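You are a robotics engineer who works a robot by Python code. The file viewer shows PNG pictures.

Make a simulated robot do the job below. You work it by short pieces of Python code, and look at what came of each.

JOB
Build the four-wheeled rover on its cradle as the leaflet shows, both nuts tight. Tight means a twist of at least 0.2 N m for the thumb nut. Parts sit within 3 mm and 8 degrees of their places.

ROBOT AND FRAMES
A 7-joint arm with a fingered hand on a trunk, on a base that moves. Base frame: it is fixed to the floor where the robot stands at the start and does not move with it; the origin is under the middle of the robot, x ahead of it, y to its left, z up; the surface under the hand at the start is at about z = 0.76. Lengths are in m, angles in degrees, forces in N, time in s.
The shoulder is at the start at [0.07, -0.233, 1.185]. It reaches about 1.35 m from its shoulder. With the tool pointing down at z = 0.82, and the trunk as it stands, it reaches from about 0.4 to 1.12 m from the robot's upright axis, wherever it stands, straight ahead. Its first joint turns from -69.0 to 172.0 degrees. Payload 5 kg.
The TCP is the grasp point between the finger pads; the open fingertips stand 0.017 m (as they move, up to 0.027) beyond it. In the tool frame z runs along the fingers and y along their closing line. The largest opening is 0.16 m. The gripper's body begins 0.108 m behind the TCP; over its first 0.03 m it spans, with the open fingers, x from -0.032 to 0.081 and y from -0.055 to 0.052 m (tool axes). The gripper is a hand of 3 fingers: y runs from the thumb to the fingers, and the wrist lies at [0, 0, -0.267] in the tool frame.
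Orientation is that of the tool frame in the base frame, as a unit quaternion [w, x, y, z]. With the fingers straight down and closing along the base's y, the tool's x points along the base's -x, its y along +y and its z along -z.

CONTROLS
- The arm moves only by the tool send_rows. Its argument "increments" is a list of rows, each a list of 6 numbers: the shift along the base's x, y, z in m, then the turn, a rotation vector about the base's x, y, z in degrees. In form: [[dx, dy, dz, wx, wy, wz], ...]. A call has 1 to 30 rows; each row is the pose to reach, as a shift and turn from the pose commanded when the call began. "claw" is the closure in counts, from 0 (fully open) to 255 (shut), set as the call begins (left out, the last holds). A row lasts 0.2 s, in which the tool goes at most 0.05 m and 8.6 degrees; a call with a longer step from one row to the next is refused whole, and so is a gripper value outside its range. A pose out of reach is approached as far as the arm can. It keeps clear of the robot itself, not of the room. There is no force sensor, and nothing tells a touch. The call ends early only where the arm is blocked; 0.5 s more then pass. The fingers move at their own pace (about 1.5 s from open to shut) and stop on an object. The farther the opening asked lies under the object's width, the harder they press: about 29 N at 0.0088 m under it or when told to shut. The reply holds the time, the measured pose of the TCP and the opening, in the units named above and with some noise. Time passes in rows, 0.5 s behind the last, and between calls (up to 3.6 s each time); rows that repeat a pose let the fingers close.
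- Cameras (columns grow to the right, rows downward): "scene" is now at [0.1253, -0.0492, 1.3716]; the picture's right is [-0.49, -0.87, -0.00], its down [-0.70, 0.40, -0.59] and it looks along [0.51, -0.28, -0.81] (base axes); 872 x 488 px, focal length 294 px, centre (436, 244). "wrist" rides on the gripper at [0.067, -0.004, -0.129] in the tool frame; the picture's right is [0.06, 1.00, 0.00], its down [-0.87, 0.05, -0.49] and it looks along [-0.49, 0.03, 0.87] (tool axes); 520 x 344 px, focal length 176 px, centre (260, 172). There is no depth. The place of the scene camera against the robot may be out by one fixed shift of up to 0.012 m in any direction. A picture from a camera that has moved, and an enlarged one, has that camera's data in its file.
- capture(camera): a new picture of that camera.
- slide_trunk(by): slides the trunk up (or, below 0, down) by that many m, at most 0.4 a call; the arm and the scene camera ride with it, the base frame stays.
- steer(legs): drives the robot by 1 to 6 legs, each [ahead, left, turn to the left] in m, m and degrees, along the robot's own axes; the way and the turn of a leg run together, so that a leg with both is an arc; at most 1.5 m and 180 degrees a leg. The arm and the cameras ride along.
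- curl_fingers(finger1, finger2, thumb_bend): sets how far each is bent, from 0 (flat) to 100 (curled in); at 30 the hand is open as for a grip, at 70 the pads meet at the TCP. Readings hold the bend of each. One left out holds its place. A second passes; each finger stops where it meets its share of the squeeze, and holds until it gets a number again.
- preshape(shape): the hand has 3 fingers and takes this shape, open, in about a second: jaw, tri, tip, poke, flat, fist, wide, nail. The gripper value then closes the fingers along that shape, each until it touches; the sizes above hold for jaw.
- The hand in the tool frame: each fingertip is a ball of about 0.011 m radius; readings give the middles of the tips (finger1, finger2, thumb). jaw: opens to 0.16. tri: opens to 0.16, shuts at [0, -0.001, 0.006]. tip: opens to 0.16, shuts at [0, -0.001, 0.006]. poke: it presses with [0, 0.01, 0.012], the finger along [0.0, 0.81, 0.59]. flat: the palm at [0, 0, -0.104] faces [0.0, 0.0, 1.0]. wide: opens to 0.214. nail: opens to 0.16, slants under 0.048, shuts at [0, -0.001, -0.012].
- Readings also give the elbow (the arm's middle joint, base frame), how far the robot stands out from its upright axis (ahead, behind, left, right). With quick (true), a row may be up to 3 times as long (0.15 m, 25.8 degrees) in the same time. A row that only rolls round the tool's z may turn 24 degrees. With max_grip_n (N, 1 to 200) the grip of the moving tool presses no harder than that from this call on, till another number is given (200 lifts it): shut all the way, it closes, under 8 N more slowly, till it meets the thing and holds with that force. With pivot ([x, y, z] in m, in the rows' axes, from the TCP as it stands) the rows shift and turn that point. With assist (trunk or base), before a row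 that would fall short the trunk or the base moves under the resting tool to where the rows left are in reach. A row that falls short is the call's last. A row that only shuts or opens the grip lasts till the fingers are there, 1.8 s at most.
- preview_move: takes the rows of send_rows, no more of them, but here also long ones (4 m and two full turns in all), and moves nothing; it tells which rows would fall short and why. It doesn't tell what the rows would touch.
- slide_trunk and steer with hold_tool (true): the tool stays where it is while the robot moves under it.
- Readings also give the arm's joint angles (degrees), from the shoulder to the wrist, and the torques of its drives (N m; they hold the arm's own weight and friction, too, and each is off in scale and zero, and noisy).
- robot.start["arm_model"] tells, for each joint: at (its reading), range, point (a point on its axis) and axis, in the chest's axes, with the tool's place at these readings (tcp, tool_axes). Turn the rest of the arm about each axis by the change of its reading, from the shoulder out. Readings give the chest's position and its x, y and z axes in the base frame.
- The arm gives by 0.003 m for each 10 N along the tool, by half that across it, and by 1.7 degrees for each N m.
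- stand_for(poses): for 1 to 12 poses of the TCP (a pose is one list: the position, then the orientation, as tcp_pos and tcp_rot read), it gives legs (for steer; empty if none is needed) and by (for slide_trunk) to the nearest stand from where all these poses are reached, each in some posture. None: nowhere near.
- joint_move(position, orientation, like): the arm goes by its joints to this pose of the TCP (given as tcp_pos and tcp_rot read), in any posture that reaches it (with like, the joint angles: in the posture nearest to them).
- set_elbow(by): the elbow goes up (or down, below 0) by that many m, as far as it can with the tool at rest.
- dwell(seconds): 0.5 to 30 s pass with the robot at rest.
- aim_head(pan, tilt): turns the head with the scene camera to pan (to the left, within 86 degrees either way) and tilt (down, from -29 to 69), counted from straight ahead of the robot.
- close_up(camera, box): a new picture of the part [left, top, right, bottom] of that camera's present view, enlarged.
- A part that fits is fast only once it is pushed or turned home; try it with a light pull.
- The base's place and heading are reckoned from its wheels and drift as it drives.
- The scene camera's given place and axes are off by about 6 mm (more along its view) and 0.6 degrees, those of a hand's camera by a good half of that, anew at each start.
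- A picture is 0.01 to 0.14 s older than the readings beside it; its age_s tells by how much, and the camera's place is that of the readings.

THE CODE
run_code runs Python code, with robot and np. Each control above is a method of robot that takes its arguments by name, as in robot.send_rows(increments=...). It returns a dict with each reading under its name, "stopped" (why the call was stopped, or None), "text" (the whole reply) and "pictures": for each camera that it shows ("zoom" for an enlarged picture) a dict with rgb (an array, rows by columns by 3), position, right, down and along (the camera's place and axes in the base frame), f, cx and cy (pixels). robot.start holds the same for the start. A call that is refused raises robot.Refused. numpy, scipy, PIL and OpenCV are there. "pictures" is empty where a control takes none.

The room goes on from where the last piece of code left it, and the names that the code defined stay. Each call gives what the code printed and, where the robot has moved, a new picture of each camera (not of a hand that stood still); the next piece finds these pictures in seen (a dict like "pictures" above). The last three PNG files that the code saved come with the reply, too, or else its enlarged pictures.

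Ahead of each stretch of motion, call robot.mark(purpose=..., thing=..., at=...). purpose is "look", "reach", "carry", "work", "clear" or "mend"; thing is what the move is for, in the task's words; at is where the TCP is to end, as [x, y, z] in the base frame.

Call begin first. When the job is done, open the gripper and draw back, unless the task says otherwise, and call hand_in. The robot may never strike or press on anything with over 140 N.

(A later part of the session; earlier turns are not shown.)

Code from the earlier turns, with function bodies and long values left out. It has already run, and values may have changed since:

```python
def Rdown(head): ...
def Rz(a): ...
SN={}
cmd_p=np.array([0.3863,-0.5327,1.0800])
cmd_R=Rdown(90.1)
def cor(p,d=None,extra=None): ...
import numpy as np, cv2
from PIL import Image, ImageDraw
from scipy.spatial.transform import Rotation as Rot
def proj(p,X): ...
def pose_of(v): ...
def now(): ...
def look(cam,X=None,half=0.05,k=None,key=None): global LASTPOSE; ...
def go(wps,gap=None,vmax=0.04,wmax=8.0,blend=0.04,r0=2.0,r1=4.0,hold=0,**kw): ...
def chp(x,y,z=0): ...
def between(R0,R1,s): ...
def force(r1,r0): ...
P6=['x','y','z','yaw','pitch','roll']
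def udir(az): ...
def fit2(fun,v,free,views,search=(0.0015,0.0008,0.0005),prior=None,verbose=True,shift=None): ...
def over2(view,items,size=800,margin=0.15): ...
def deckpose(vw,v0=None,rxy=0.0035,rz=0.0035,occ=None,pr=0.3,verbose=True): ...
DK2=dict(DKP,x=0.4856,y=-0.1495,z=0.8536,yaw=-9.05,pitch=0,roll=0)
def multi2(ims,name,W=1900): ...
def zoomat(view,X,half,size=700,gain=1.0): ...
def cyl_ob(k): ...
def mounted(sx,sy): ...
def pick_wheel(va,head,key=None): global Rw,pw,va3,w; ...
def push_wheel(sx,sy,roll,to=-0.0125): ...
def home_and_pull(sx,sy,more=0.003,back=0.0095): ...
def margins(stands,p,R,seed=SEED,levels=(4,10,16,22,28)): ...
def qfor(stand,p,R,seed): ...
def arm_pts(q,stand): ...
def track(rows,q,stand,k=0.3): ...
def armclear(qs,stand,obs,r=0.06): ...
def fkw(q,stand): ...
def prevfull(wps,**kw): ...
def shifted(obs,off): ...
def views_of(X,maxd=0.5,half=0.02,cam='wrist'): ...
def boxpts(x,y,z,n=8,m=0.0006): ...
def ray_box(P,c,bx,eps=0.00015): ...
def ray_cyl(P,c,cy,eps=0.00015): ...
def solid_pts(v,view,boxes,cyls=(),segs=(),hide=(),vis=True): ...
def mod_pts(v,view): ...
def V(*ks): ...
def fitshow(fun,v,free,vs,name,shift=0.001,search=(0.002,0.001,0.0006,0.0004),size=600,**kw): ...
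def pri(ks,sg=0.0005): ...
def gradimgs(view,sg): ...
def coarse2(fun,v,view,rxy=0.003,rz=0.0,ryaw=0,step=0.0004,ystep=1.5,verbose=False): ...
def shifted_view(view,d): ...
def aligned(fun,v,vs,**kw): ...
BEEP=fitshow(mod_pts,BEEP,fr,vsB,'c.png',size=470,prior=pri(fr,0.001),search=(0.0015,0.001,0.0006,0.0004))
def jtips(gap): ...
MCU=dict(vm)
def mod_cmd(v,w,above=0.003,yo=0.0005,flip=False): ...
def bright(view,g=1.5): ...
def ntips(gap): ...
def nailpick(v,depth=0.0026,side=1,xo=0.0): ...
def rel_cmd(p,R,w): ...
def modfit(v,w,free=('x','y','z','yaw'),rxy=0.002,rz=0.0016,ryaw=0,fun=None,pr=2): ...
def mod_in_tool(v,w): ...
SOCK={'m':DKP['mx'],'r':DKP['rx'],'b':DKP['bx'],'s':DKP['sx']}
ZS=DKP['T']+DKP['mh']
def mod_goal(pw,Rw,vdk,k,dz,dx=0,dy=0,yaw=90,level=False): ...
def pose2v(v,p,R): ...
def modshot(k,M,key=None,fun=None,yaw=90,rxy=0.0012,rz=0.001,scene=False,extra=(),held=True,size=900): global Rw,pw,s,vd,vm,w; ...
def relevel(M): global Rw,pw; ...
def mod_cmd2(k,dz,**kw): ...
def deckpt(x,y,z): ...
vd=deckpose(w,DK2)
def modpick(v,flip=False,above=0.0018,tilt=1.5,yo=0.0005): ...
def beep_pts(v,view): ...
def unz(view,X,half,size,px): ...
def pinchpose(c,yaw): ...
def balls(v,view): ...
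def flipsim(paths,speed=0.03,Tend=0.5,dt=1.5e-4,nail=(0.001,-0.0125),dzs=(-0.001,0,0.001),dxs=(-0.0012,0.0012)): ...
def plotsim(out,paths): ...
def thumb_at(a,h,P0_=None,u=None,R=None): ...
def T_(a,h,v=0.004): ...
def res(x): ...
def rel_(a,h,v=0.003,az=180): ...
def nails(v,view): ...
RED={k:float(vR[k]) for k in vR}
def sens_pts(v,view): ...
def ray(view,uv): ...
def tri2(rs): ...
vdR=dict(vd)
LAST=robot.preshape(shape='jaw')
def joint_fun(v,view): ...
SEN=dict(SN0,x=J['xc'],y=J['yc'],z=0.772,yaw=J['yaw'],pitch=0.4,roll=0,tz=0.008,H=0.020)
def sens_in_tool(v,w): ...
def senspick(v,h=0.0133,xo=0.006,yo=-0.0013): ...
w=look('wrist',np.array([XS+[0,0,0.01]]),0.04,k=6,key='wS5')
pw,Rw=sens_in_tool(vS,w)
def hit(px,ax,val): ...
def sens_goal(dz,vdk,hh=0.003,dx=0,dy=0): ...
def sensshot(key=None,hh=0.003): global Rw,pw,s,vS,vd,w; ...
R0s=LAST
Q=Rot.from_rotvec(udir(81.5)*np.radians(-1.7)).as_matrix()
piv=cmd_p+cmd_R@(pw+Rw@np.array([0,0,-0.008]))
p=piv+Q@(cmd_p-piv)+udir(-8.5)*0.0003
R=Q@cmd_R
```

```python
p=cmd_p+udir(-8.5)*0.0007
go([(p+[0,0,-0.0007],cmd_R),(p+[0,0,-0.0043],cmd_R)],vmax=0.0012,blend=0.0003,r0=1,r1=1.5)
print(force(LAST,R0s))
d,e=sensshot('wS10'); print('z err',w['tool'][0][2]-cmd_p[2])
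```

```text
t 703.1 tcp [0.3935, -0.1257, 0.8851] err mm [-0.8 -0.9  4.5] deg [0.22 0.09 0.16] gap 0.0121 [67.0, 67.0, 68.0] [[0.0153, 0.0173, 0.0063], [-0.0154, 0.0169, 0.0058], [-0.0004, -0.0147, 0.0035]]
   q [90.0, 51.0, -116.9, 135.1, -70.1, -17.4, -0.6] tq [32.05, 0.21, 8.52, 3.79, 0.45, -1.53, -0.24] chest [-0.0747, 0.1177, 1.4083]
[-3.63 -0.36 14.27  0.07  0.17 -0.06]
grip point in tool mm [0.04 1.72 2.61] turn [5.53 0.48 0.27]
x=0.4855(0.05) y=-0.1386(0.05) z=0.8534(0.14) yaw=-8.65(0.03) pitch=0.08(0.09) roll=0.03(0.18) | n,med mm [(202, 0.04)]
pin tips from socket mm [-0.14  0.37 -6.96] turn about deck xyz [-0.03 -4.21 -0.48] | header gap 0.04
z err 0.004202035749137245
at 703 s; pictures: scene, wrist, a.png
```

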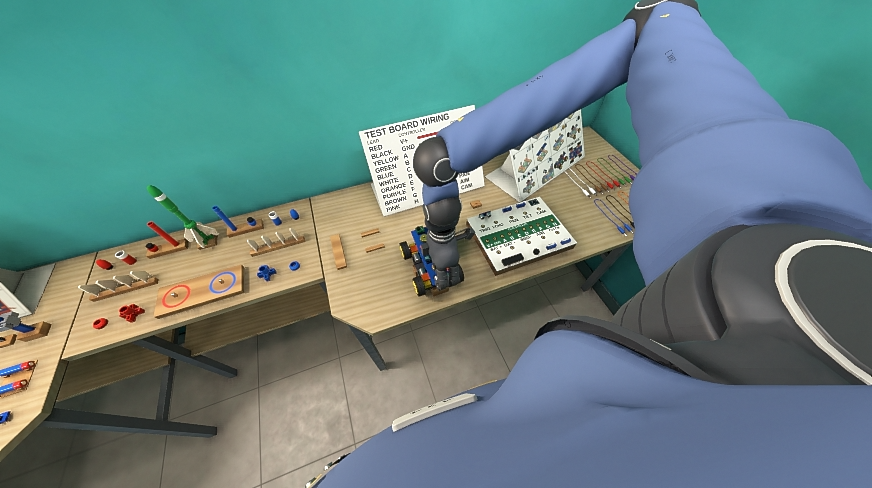

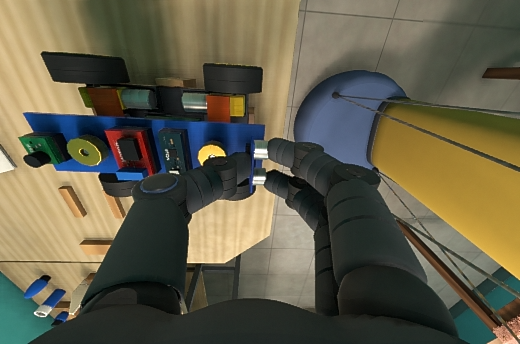

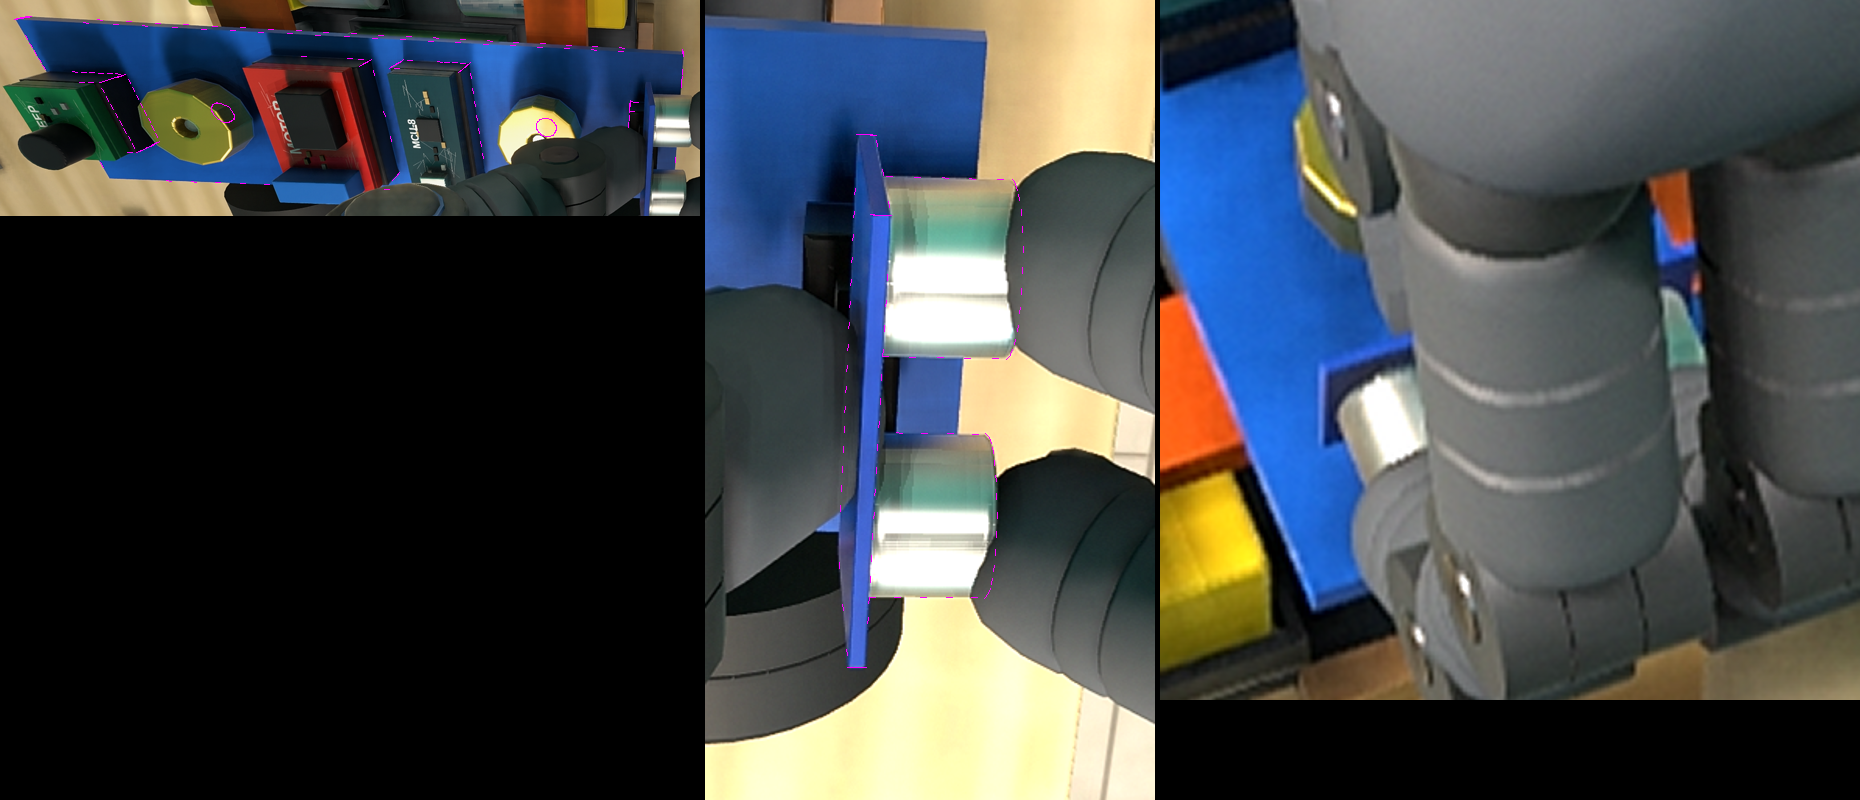

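```python
go([(cmd_p+udir(-8.5)*0.0021+[0,0,-0.0009],cmd_R)],vmax=0.001,r0=1,r1=1.5)
print(force(LAST,R0s))
d,e=sensshot('wS11'); print('z err',w['tool'][0][2]-cmd_p[2])
```

```text
t 704.3 tcp [0.3935, -0.1256, 0.8855] err mm [-2.9 -0.5  5.8] deg [0.07 0.27 0.16] gap 0.0122 [67.0, 67.0, 68.0] [[0.0152, 0.017, 0.0053], [-0.0151, 0.0167, 0.0052], [-0.0004, -0.0147, 0.0035]]
   q [90.0, 51.1, -116.8, 134.8, -70.0, -17.1, -0.9] tq [33.4, 0.98, 9.06, 1.3, 0.29, -2.37, -0.18] chest [-0.0751, 0.1179, 1.4082]
[-7.29  0.88 15.75  0.02  0.01  0.01]
grip point in tool mm [-0.01  1.95  2.49] turn [4.12 0.77 0.21]
x=0.4860(0.05) y=-0.1394(0.05) z=0.8525(0.15) yaw=-8.66(0.03) pitch=0.08(0.09) roll=0.01(0.20) | n,med mm [(216, 0.05)]
pin tips from socket mm [-0.19  0.31 -6.89] turn about deck xyz [-0.23 -2.59 -0.37] | header gap 0.11
z err 0.004306521440937683
at 704 s; pictures: scene, wrist, a.png
```

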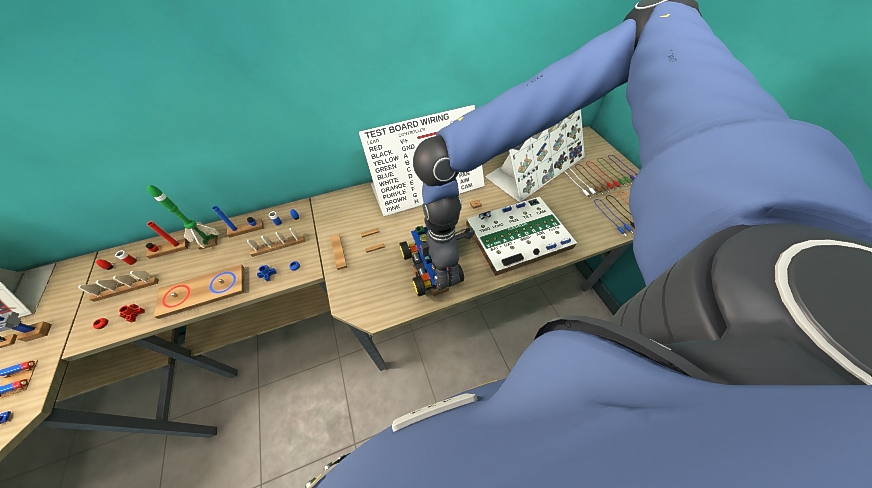

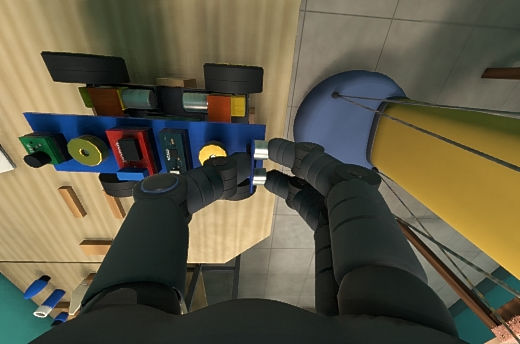

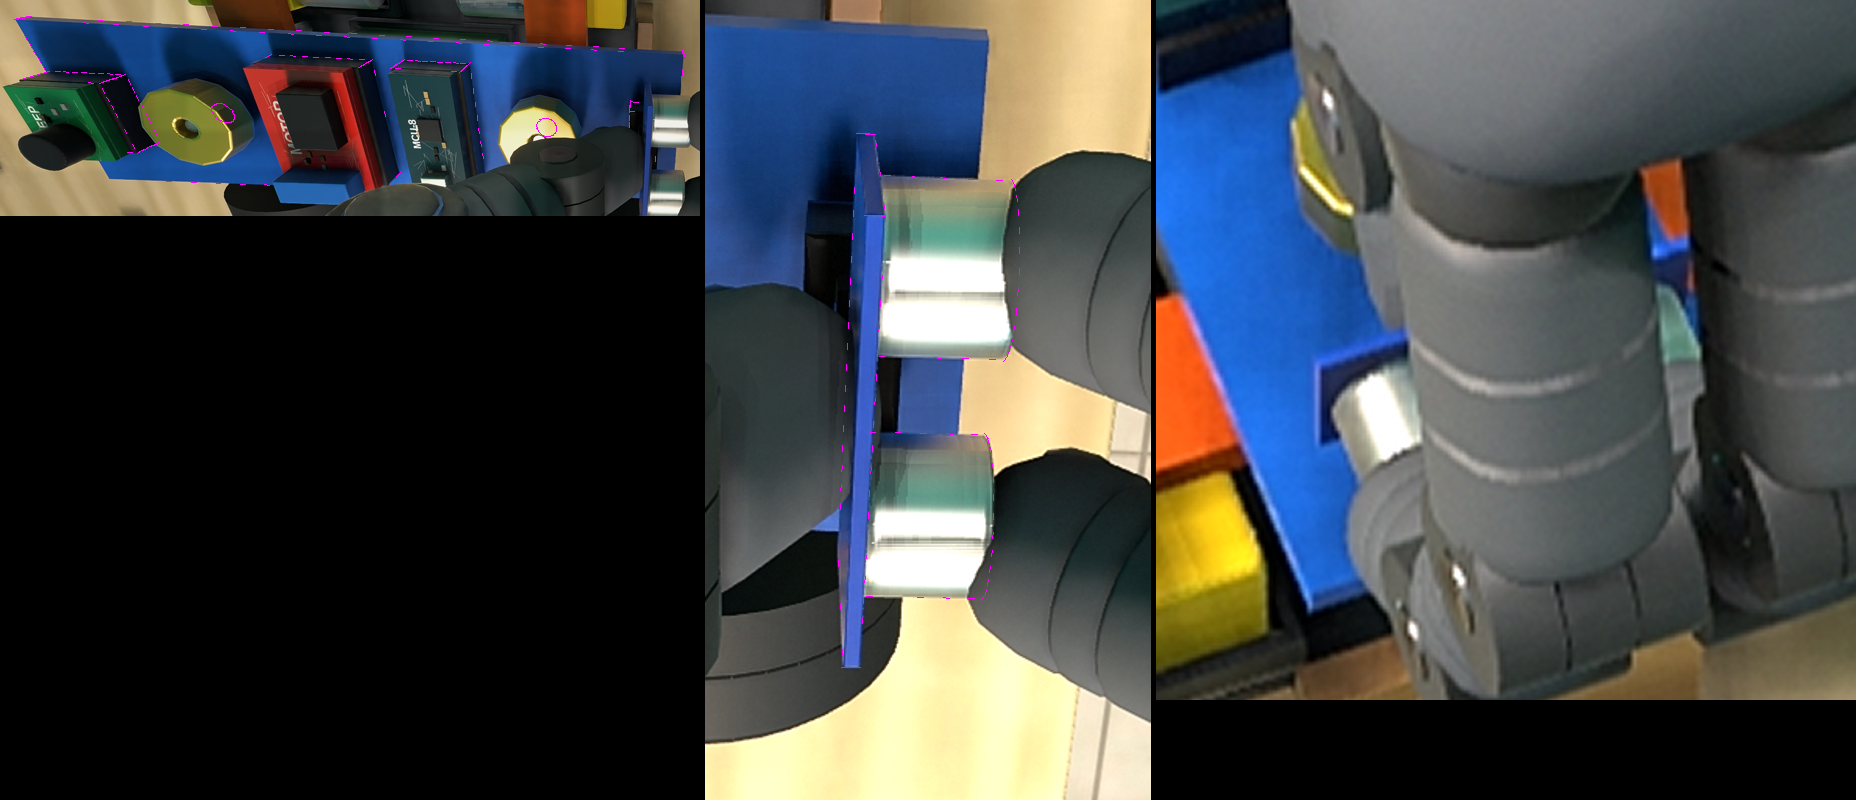

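```python
go([(cmd_p+udir(-8.5)*-0.0018+[0,0,0.0050],cmd_R),(cmd_p+udir(-8.5)*-0.0020+[0,0,0.0072],cmd_R)],vmax=0.0018,blend=0.0005,r0=1,r1=1.5)
print(force(LAST,R0s))
d,e=sensshot('wS12'); print('z err',w['tool'][0][2]-cmd_p[2])
```

```text
t 705.7 tcp [0.3934, -0.1258, 0.8853] err mm [-1.  -1.  -1.6] deg [0.06 0.1  0.16] gap 0.0116 [68.0, 68.0, 68.0] [[0.0153, 0.0157, 0.0053], [-0.0157, 0.016, 0.005], [0.0003, -0.0157, 0.005]]
   q [90.2, 51.2, -116.7, 135.2, -70.2, -17.2, -0.6] tq [36.64, 1.88, 10.65, 6.59, -0.54, -1.03, -0.08] chest [-0.0729, 0.1181, 1.4071]
[-0.9   2.35  0.17  0.04  0.32  0.09]
grip point in tool mm [-0.1   0.85  3.45] turn [ 0.87 -0.04  0.19]
x=0.4847(0.05) y=-0.1397(0.05) z=0.8542(0.14) yaw=-8.64(0.03) pitch=0.02(0.09) roll=0.00(0.20) | n,med mm [(226, 0.05)]
pin tips from socket mm [-0.24  0.33 -7.1 ] turn about deck xyz [ 0.55  0.5  -0.42] | header gap -0.10
z err -0.0001506108876817569
at 706 s; pictures: scene, wrist, a.png
```

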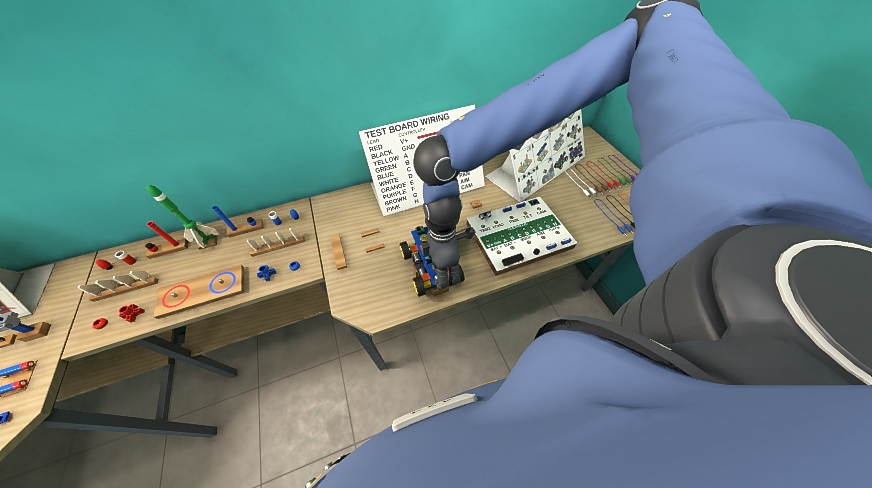

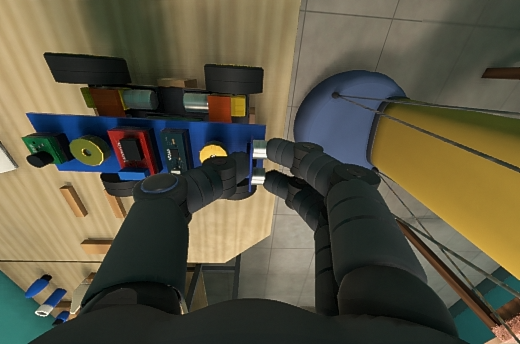

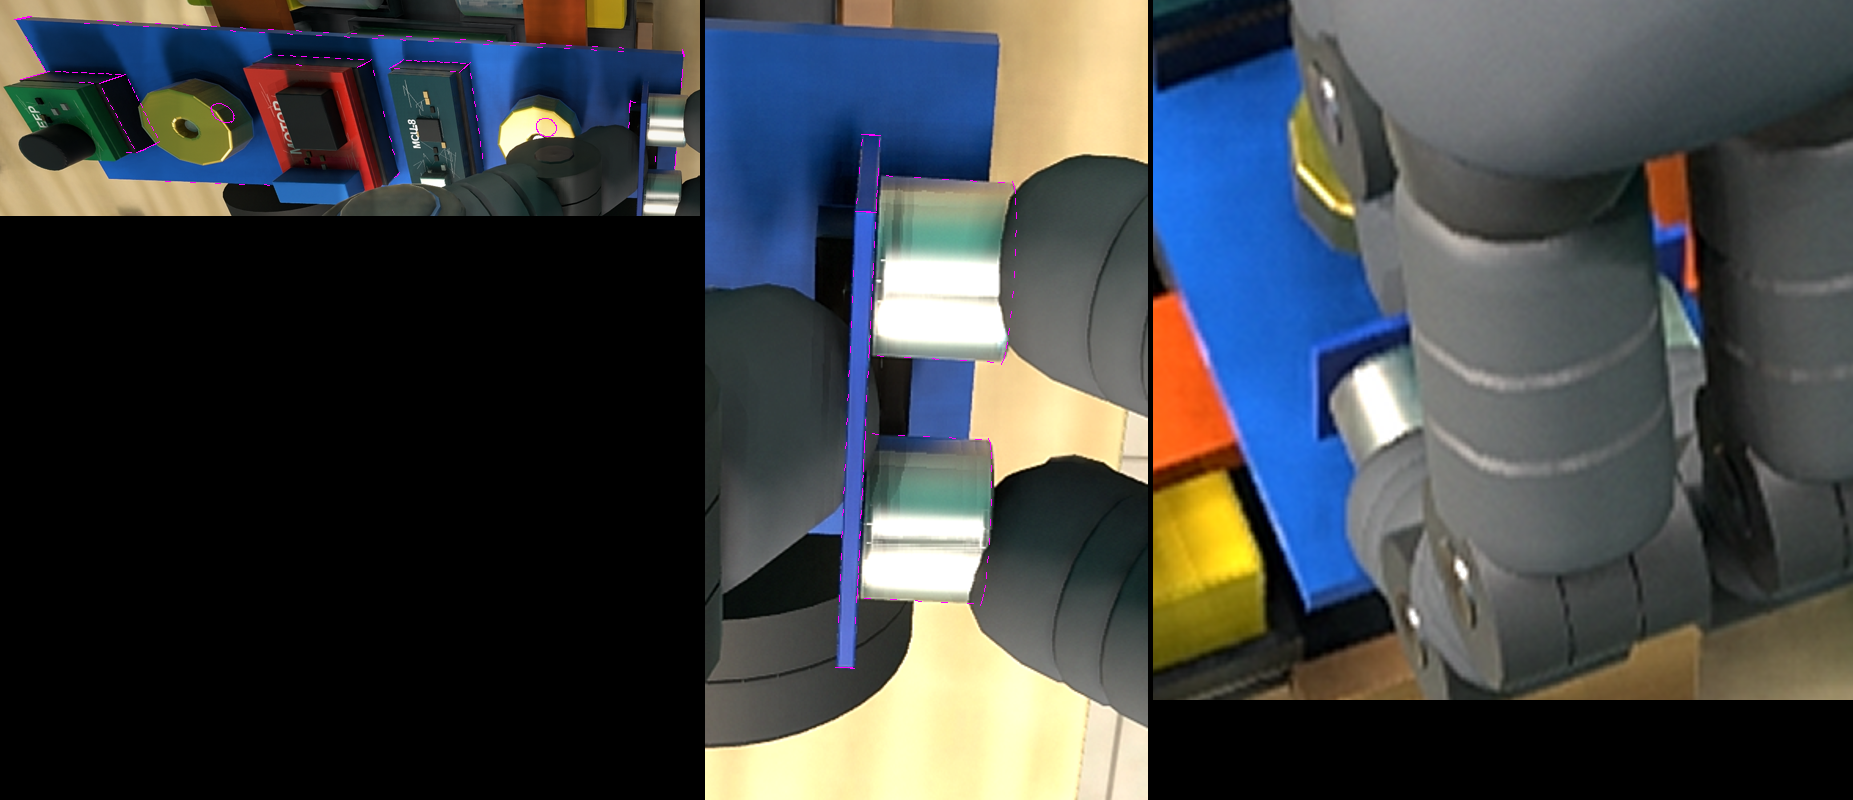

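```python
go([(cmd_p+[0,0,0.0014],cmd_R)],vmax=0.001,r0=1,r1=1)
print(force(LAST,R0s))
d,e=sensshot('wS13'); print('z err',w['tool'][0][2]-cmd_p[2])
```

```text
t 706.5 tcp [0.3935, -0.1262, 0.8858] err mm [-0.9 -1.4 -2.5] deg [0.06 0.1  0.16] gap 0.011 [68.0, 68.0, 68.0] [[0.0153, 0.0157, 0.0053], [-0.0157, 0.016, 0.005], [0.0003, -0.0157, 0.005]]
   q [90.2, 51.2, -116.6, 135.3, -70.3, -17.2, -0.5] tq [37.7, 0.2, 12.52, 6.55, 0.09, -0.88, -0.11] chest [-0.0727, 0.1177, 1.4072]
[-1.83  0.31 -2.35  0.1   0.06  0.06]
grip point in tool mm [-0.11  0.6   3.88] turn [-0.85 -0.09 -0.3 ]
x=0.4843(0.05) y=-0.1389(0.05) z=0.8542(0.13) yaw=-8.27(0.03) pitch=0.14(0.08) roll=0.08(0.19) | n,med mm [(215, 0.05)]
pin tips from socket mm [-0.71  0.54 -7.26] turn about deck xyz [ 0.59  2.16 -0.23] | header gap -0.26
z err -0.0008912244671795966
at 706 s; pictures: scene, wrist, a.png
```

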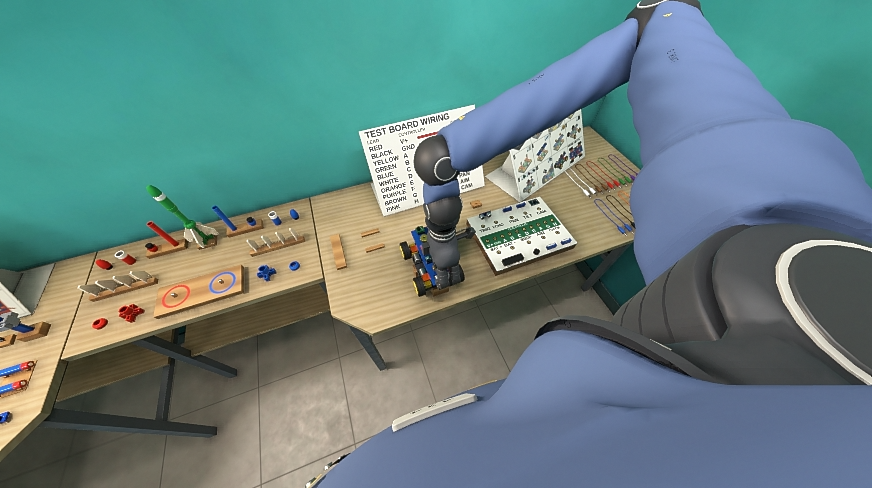

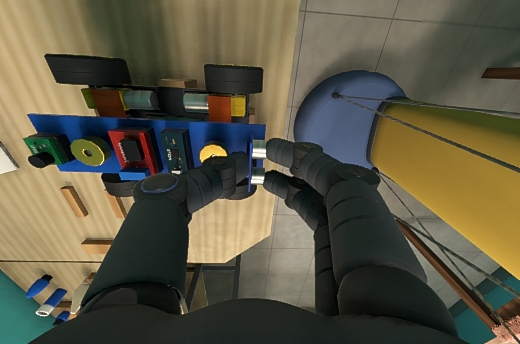

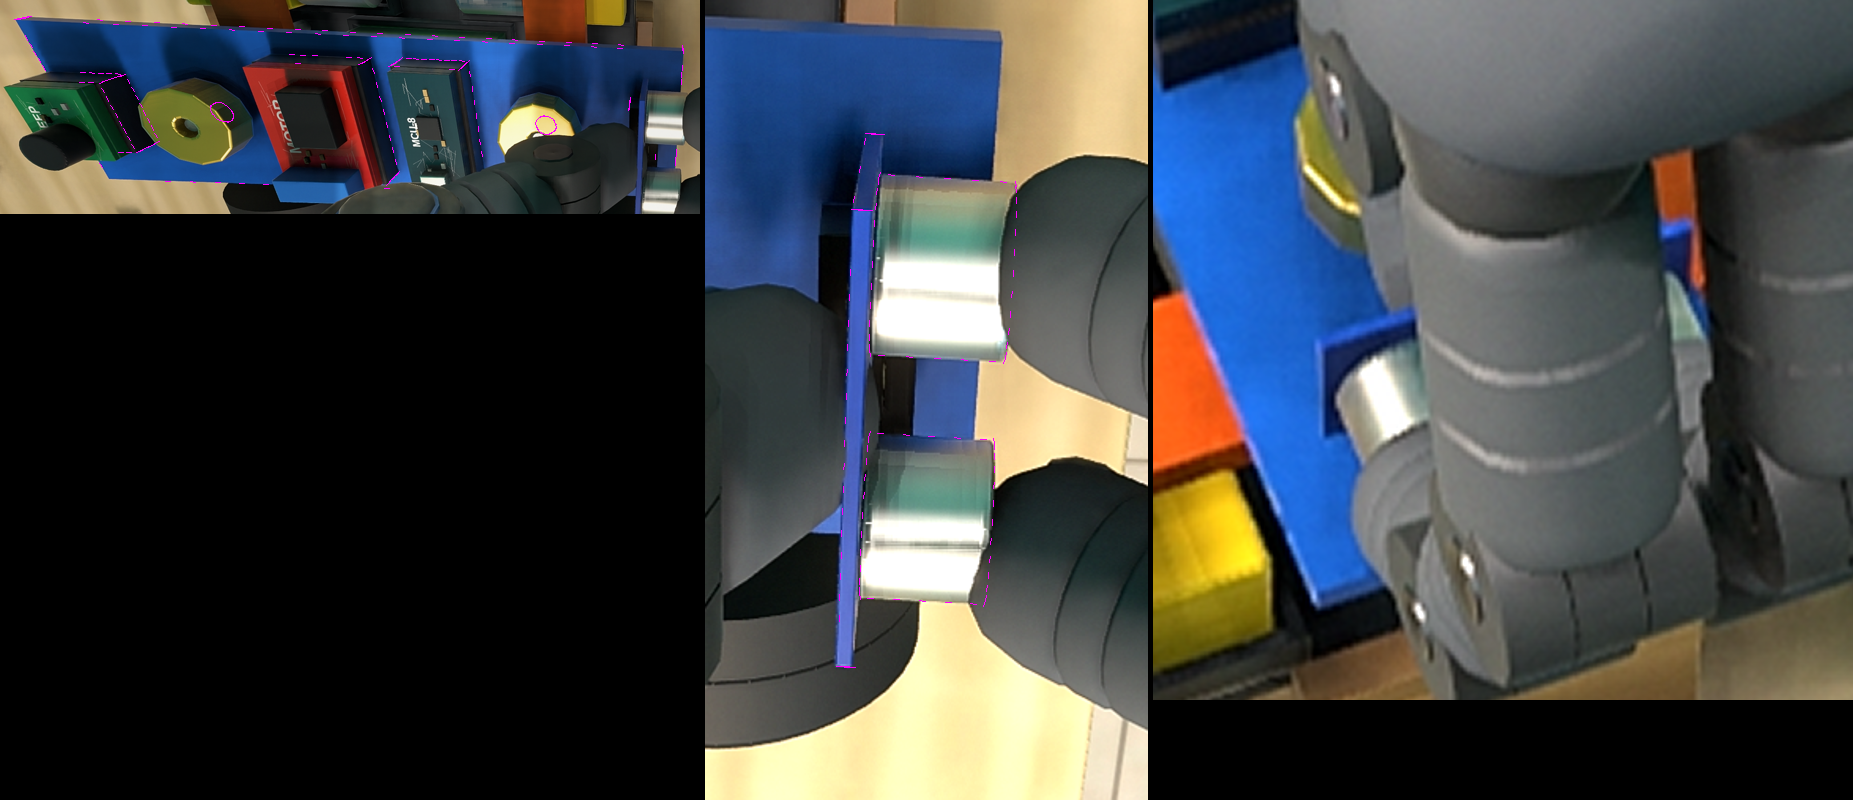

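```python
c_,Rd=pose_of(vd); tp,tR=w['tool']; print('thumb in deck frame now / opened',(Rd.T@(tp+tR@np.array(LAST['fingertips'][2])-c_)*1000).round(1),(Rd.T@(tp+tR@np.array(jtips(0.0165)[2])-c_)*1000).round(1))
pE=np.array([0.37,-0.20,1.00])
robot.mark(purpose='clear',thing='ultrasonic sensor',at=[float(x) for x in pE])
go([(cmd_p+[0,0,-0.0016],cmd_R)],vmax=0.002,r0=1,r1=1,quiet=True)
go([(cmd_p+udir(171.5)*0.001,cmd_R)],gap=0.0172,vmax=0.002,r0=1,r1=1,hold=1)
go([(cmd_p+[0,0,0.036],cmd_R)],vmax=0.012,r0=2,r1=1.5)
w=look('wrist',np.array([chp(a,b,0.05) for a in(-0.1,0.104) for b in(-0.03,0.03)]+[now()[0]]),0.025,k=6,key='wS14')
vd=deckpose(dict(w,sph=w['sph']+[(chp(SOCK['s']-0.005,y_,0.07),0.014) for y_ in(-0.013,0,0.013)]),vdR,rxy=0.003,rz=0.003); c_,Rd=pose_of(vd)
w0=dict(w,sph=[(w['tool'][0]+w['tool'][1]@np.array(t),0.0115) for t in LAST['fingertips']])
u=pose2v(SEN,c_+Rd@[SOCK['s'],0,ZS+0.003],Rd@Rz(180)); u=fit2(sens_pts,coarse2(sens_pts,u,w0,rxy=0.001,rz=0.001,step=0.0002),P6,[w0],search=(0.0004,0.0003,0.0002),prior=dict(roll=3,pitch=10))
p_,R_=pose_of(u); print('sensor from its place mm',((Rd.T@(p_-c_)-[SOCK['s'],0,ZS+0.003])*1000).round(2),'deg',np.degrees(Rot.from_matrix(Rd.T@R_@Rz(180)).as_rotvec()).round(2))
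s=look('scene',np.array([chp(SOCK['s'],0,0.055)]),0.06,k=6)
multi2([over2(bright(dict(w,sph=[(np.zeros(3),0.001)])),[(sens_pts,u)],900,0.4),zoomat(s,chp(SOCK['s'],0,0.06),0.05,900,1.4)],'a.png')
```

```text
thumb in deck frame now / opened [-77.2  -0.2  27.6] [-72.6   0.   27.7]
t 708.7 tcp [0.3927, -0.1266, 0.8863] err mm [-0.8 -1.9 -0.4] deg [-0.03  0.03 -0.  ] gap 0.0146 [67.0, 67.0, 67.0] [[0.015, 0.0186, 0.0058], [-0.0153, 0.0185, 0.0065], [0.0001, -0.0179, 0.005]]
   q [91.2, 51.1, -117.5, 135.7, -69.9, -17.0, -0.1] tq [34.51, 0.13, 10.4, 7.77, 0.08, -0.14, -0.12] chest [-0.0724, 0.1174, 1.403]
t 710.2 tcp [0.3927, -0.1249, 0.9236] err mm [-0.8 -0.2  0.9] deg [-0.03  0.03 -0.  ] gap 0.016 [66.0, 66.0, 66.0] [[0.0152, 0.0187, 0.0065], [-0.0149, 0.0188, 0.007], [0.0, -0.0196, 0.005]]
   q [94.3, 51.7, -115.6, 138.0, -72.4, -13.5, 2.1] tq [34.69, -1.16, 10.52, 7.4, 0.1, -0.36, -0.14] chest [-0.0724, 0.1174, 1.403]
x=0.4853(0.06) y=-0.1403(0.05) z=0.8532(0.15) yaw=-8.42(0.03) pitch=-0.18(0.08) roll=-0.02(0.18) | n,med mm [(280, 0.08)]
x=0.39809(0.03) y=-0.12723(0.09) z=0.86953(0.15) yaw=171.10(0.06) pitch=-0.08(0.11) roll=0.68(0.11) | [(160, 0.053)] 
sensor from its place mm [-0.47  0.18  0.79] deg [-0.66  0.26 -0.48]
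at 710 s; pictures: scene, wrist, a.png
```

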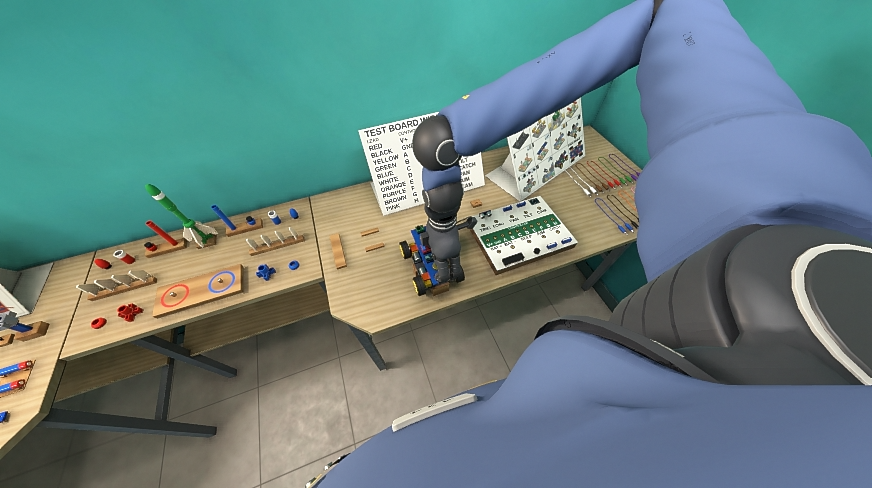

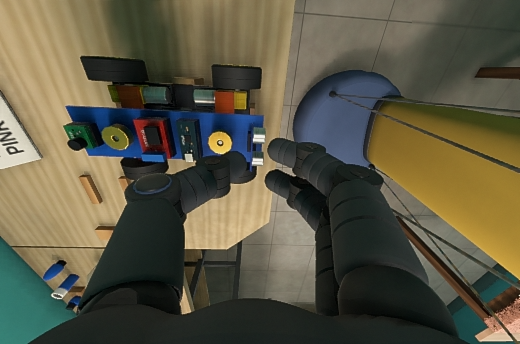

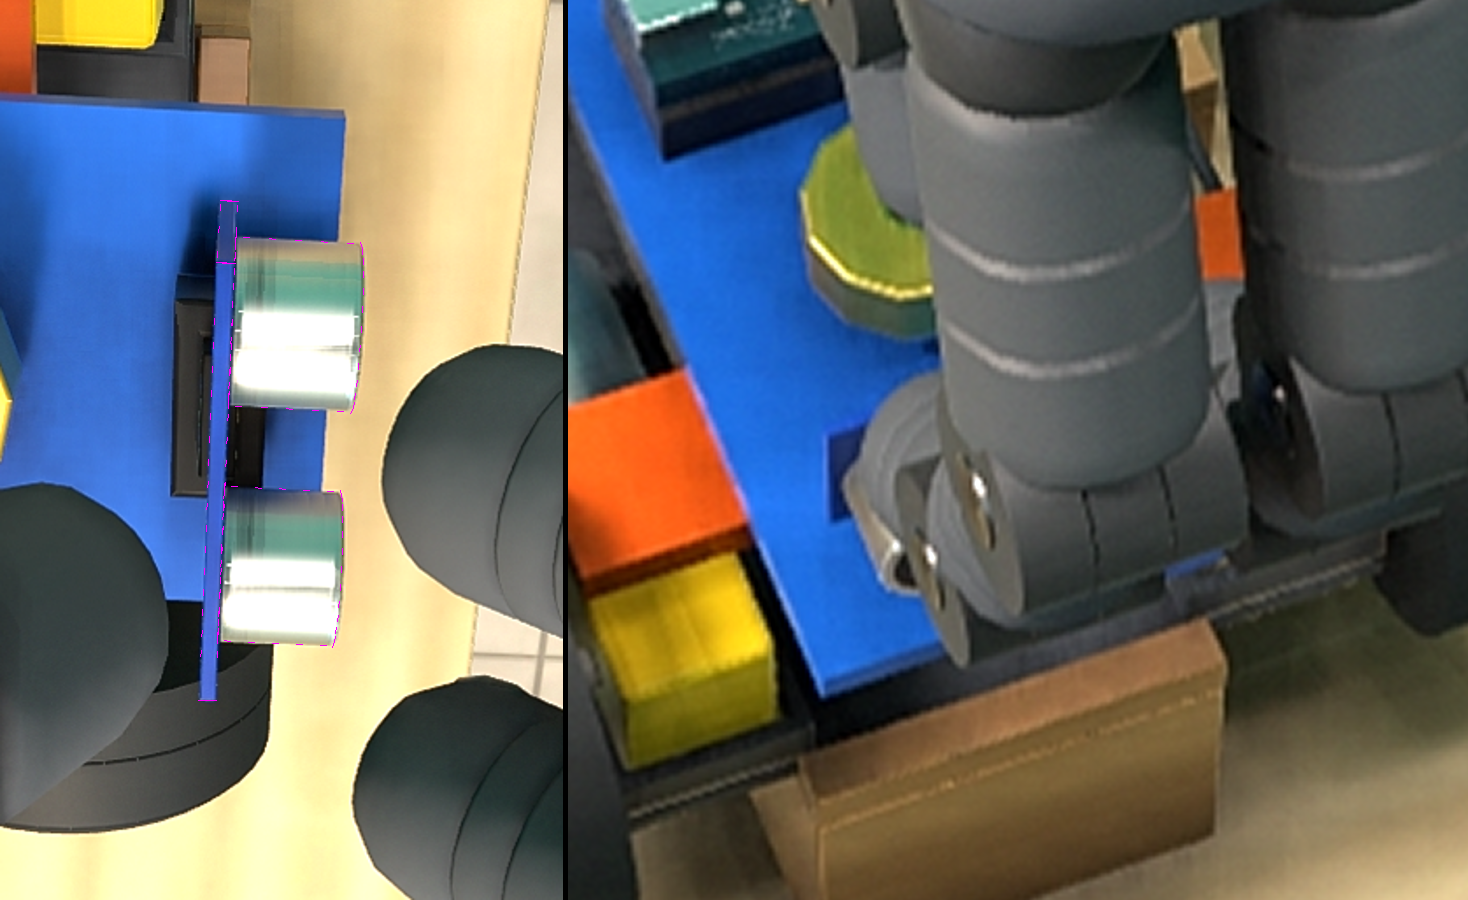

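```python
pE=np.array([0.40,-0.27,1.02]); RE=Rdown(171.5)
robot.mark(purpose='clear',thing='rover',at=[float(x) for x in pE])
wps=[(cmd_p+[0,-0.01,0.04],between(cmd_R,RE,0.3)),(pE,RE)]; print(prevfull(wps))
go(wps,gap=0.16,max_grip_n=200,vmax=0.03,blend=0.02)
s=look('scene',np.array([chp(0,0,0.03)]),0.14,k=6,key='s_end'); w=look('wrist',np.array([chp(0,0,0.03)]),0.13,k=6,key='w_end')
multi2([zoomat(s,chp(0,0,0.03),0.125,950,1.25),zoomat(w,chp(0,0,0.03),0.125,950,1.4)],'a.png')
```

```text
(8, 'every row is in reach')
t 712.5 tcp [0.3999, -0.2707, 1.02] err mm [-0.1 -0.7  0. ] deg [ 0.41  0.05 -0.1 ] gap 0.1599 [30.0, 30.0, 30.0] [[0.0153, 0.0906, 0.0065], [-0.0146, 0.091, 0.0073], [-0.0003, -0.0925, 0.0057]]
   q [110.1, 71.7, -117.8, 138.6, -79.5, -2.4, -16.3] tq [25.12, -11.09, 11.38, 3.73, -0.01, -0.35, -0.1] chest [-0.0743, 0.1172, 1.4079]
at 712 s; pictures: scene, wrist, a.png
```

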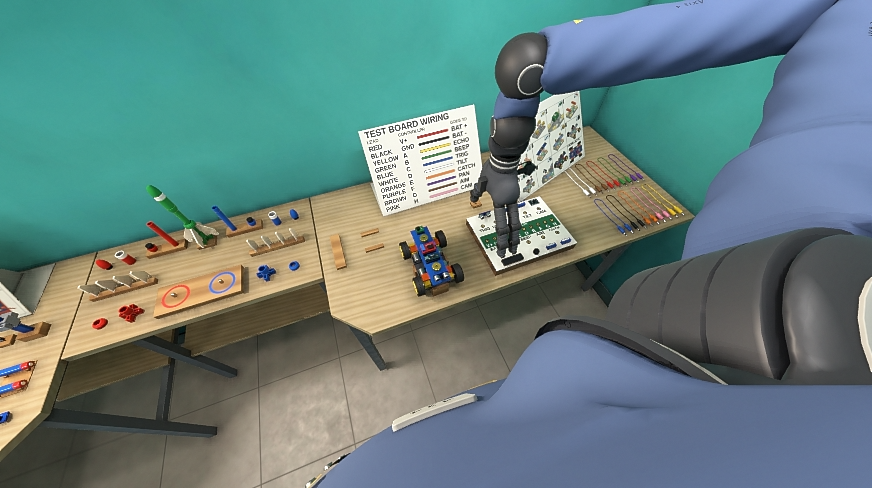

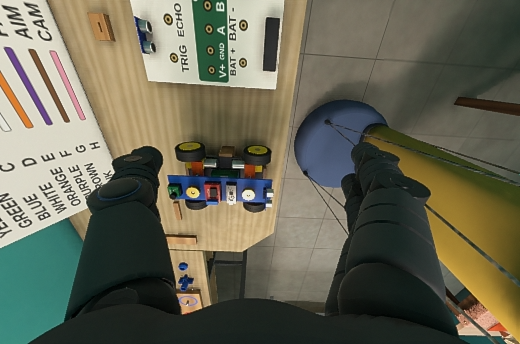

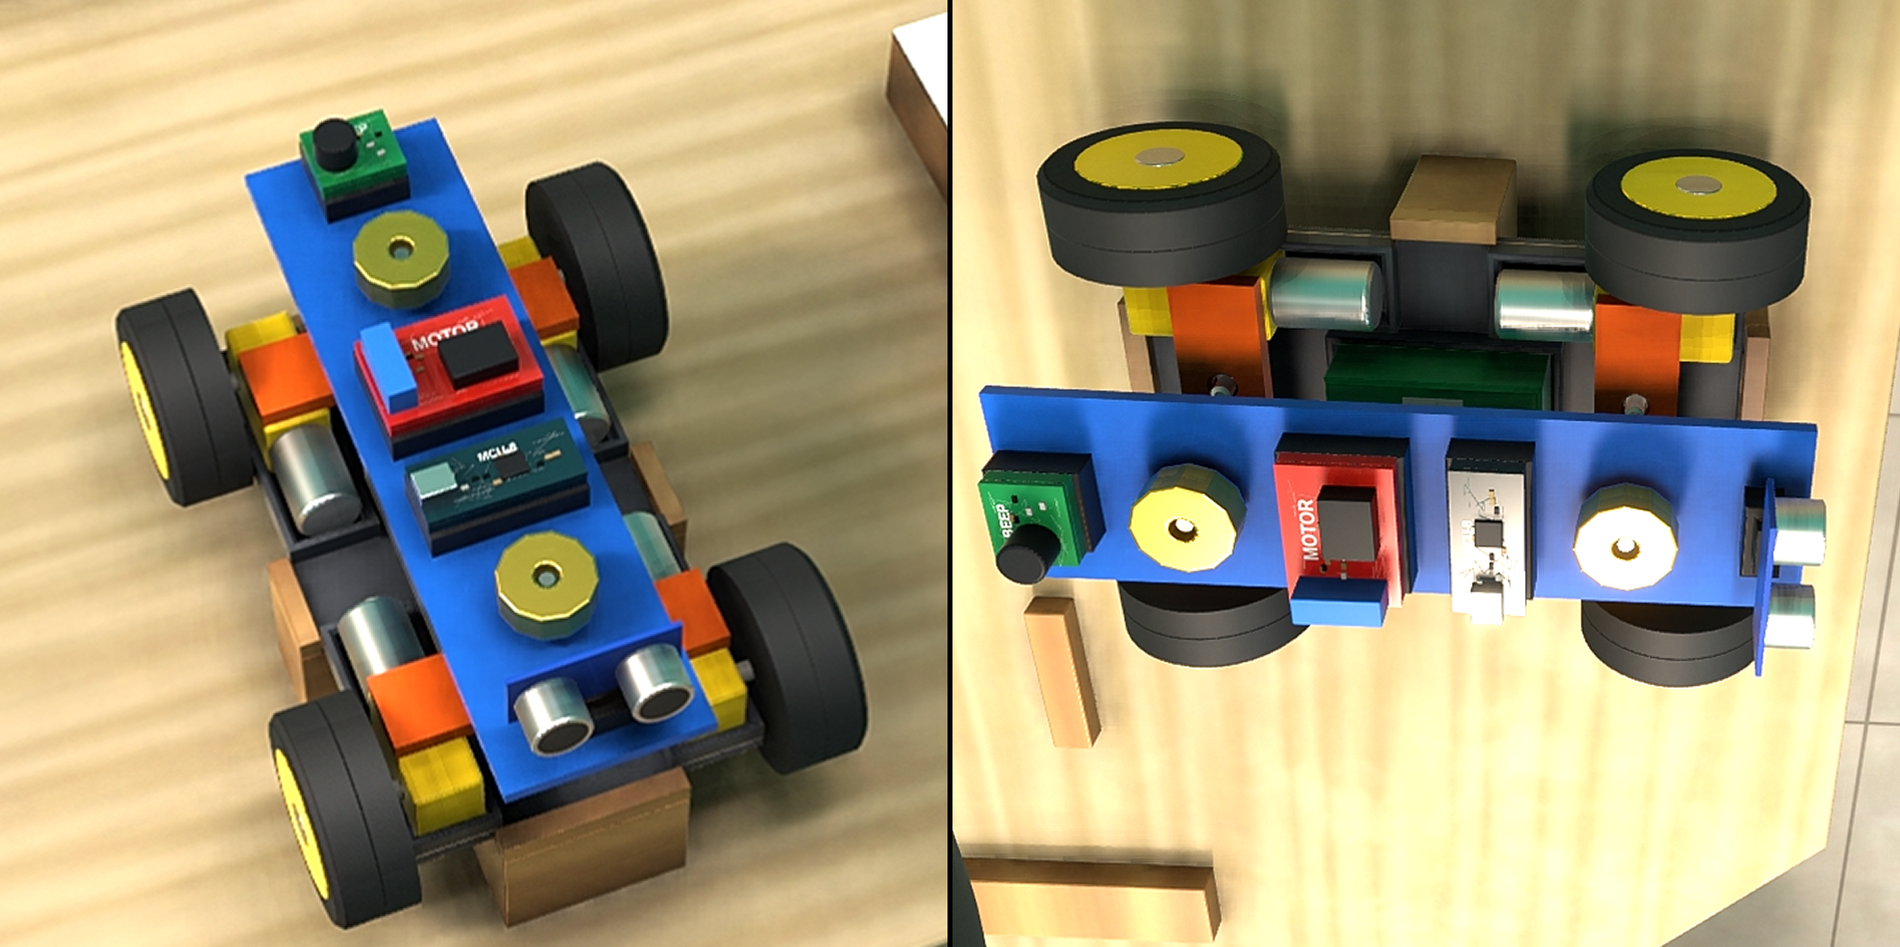

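```python
for nm,vw in (('wrist',w),('scene',s)):
    v0=dict(vw,sph=[(np.zeros(3),0.001)])
    cov=[(chp(SOCK['s']-0.005,y_,0.07),0.014) for y_ in(-0.013,0,0.013)]+[(chp(x_,y_,0.061),0.009) for x_ in(-0.02,0.008,0.024,0.091) for y_ in((-0.014,0,0.014) if x_<0.05 else (-0.003,0.003))]
    vd=deckpose(dict(vw,sph=cov),vdR,rxy=0.003,rz=0.002 if nm=='wrist' else 0.0007,verbose=True); c_,Rd=pose_of(vd)
    for k_,M,fun,z_,yw in (('b',BEEP,beep_pts,-0.0065,90),('r',RED,mod_pts,-0.0065,90),('m',MCU,mod_pts,-0.0065,90),('s',SEN,sens_pts,0.003,180)):
        p0=c_+Rd@[SOCK[k_],0,ZS+z_]; u=pose2v(M,p0,Rd@Rz(yw)); u=fit2(fun,u,['x','y','yaw'],[v0],search=(0.0008,0.0005),verbose=False)
        p_,R_=pose_of(u); print(nm,k_,'offset at seated height mm',((Rd.T@(p_-p0))[:2]*1000).round(2),'yaw',round(float((u['yaw']-vd['yaw']-yw+180)%360-180),1))
print([k for k in SN if k.startswith('s')][:40])
best_=None
for k_ in ('s_full2','sL_full','s1','s2','s3','s4'):
    try: print(k_,SN[k_]['rgb'].shape)
    except Exception as ex: pass
sL=look('scene',np.array([[0.70,-0.70,0.81]]),0.10,k=6)
Image.fromarray(sL['rgb']).resize((sL['rgb'].shape[1]*3,sL['rgb'].shape[0]*3),Image.BICUBIC).save('a.png')
```

```text
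x=0.4843(0.06) y=-0.1394(0.13) z=0.8527(0.19) yaw=-8.39(0.08) pitch=-0.25(0.12) roll=-0.06(0.18) | n,med mm [(300, 0.09)]
wrist b offset at seated height mm [0.14 0.23] yaw -0.4
wrist r offset at seated height mm [0.09 0.12] yaw -0.3
wrist m offset at seated height mm [0.08 0.46] yaw -0.6
wrist s offset at seated height mm [-0.48 -0.34] yaw -0.4
x=0.4834(0.62) y=-0.1382(0.31) z=0.8559(1.07) yaw=-8.63(0.05) pitch=0.15(0.16) roll=-0.44(0.40) | n,med mm [(309, 0.23)]
scene b offset at seated height mm [0.13 0.11] yaw 0.3
scene r offset at seated height mm [ 0.21 -0.39] yaw -0.2
scene m offset at seated height mm [ 0.27 -0.33] yaw -0.1
scene s offset at seated height mm [ 0.04 -0.53] yaw 0.0
['s1', 's2', 's3', 's4', 's6', 's7', 's9', 's10', 's11', 's15', 's15c', 's17', 's20', 's21', 's22', 's23', 's24', 's26', 's27', 's29', 's31', 's32', 's33', 's35', 's36', 's38', 's_nuts', 's_w1', 's_full2', 's_w2', 'sL_full', 'sL1', 's_4w', 'sB1', 'sB2', 'sS1', 's_mods', 'sS5', 's_end']
s_full2 (976, 1744, 3)
sL_full (976, 1744, 3)
s1 (1200, 2100, 3)
s2 (720, 870, 3)
s3 (486, 870, 3)
s4 (216, 288, 3)
at 712 s; pictures: a.png
```

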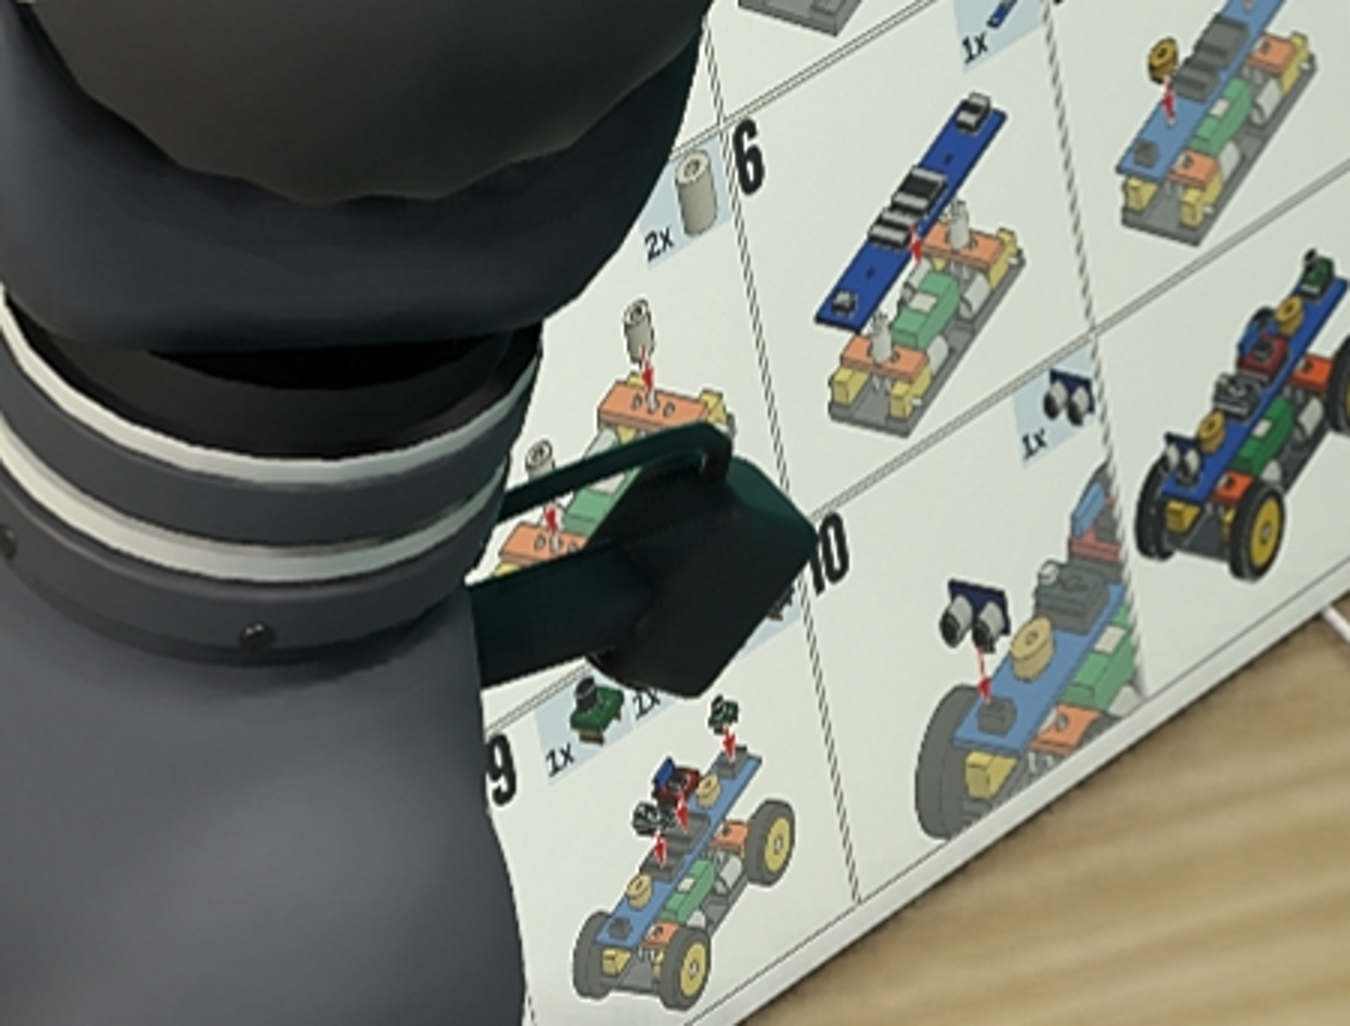

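```python
def nutfun(v,view):
    P=[];Tn=[]
    for i in range(12):
        a0,a1=np.radians(v['yaw']+30*i),np.radians(v['yaw']+30*(i+1)); A_=np.array([np.cos(a0),np.sin(a0),0])*v['r']; B_=np.array([np.cos(a1),np.sin(a1),0])*v['r']
        for t in (0.15,0.3,0.7,0.85): P.append(np.array([v['x'],v['y'],v['z']])+A_+(B_-A_)*t); Tn.append((B_-A_)/np.linalg.norm(B_-A_))
    return np.array(P),np.array(Tn),np.ones(len(P),bool)
def topimg(view,vdk,x,size=400,half=0.018):
    c,Rd=pose_of(vdk); g=np.linspace(-half,half,size); Xg,Yg=np.meshgrid(g,-g); P=c+(np.stack([Xg+x,Yg,np.full_like(Xg,0.0187)],-1).reshape(-1,3))@Rd.T
    uv=proj(view,P).reshape(size,size,2).astype(np.float32)-0.5
    import cv2; return Image.fromarray(cv2.remap(view['rgb'],uv[...,0],uv[...,1],cv2.INTER_CUBIC))
ims=[]
for key,v0 in (('s_nuts',dict(DK2,x=DK2['x']+0.0007,y=DK2['y']-0.0103)),('s_end',DK2)):
    vw=cor(SN[key]); vw=dict(vw,sph=[(np.zeros(3),0.001)]); vdk=deckpose(vw,v0,rxy=0.004,rz=0.0007); ims.append([topimg(vw,vdk,x_) for x_ in(-0.054,0.054)])
im=Image.new('RGB',(800,800))
for i in range(2):
    for j in range(2): im.paste(ims[i][j],(400*j,400*i))
im.save('a.png')
sf=look('scene',np.array([[0.35,-0.3,0.77],[0.75,-0.3,0.85],[0.35,-1.15,0.77],[0.65,-1.15,0.77]]),0.03,k=4)
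a0=cor(SN['s_full2']); multi2([Image.fromarray(sf['rgb']),Image.fromarray(SN['s1']['rgb']).resize((1400,800))],'b.png')
```

```text
x=0.4865(0.59) y=-0.1493(0.32) z=0.8527(0.99) yaw=-8.94(0.05) pitch=-0.37(0.15) roll=-0.13(0.26) | n,med mm [(424, 0.13)]
x=0.4834(0.60) y=-0.1383(0.31) z=0.8558(1.03) yaw=-8.62(0.05) pitch=0.15(0.15) roll=-0.30(0.36) | n,med mm [(368, 0.23)]
at 712 s; pictures: a.png, b.png
```

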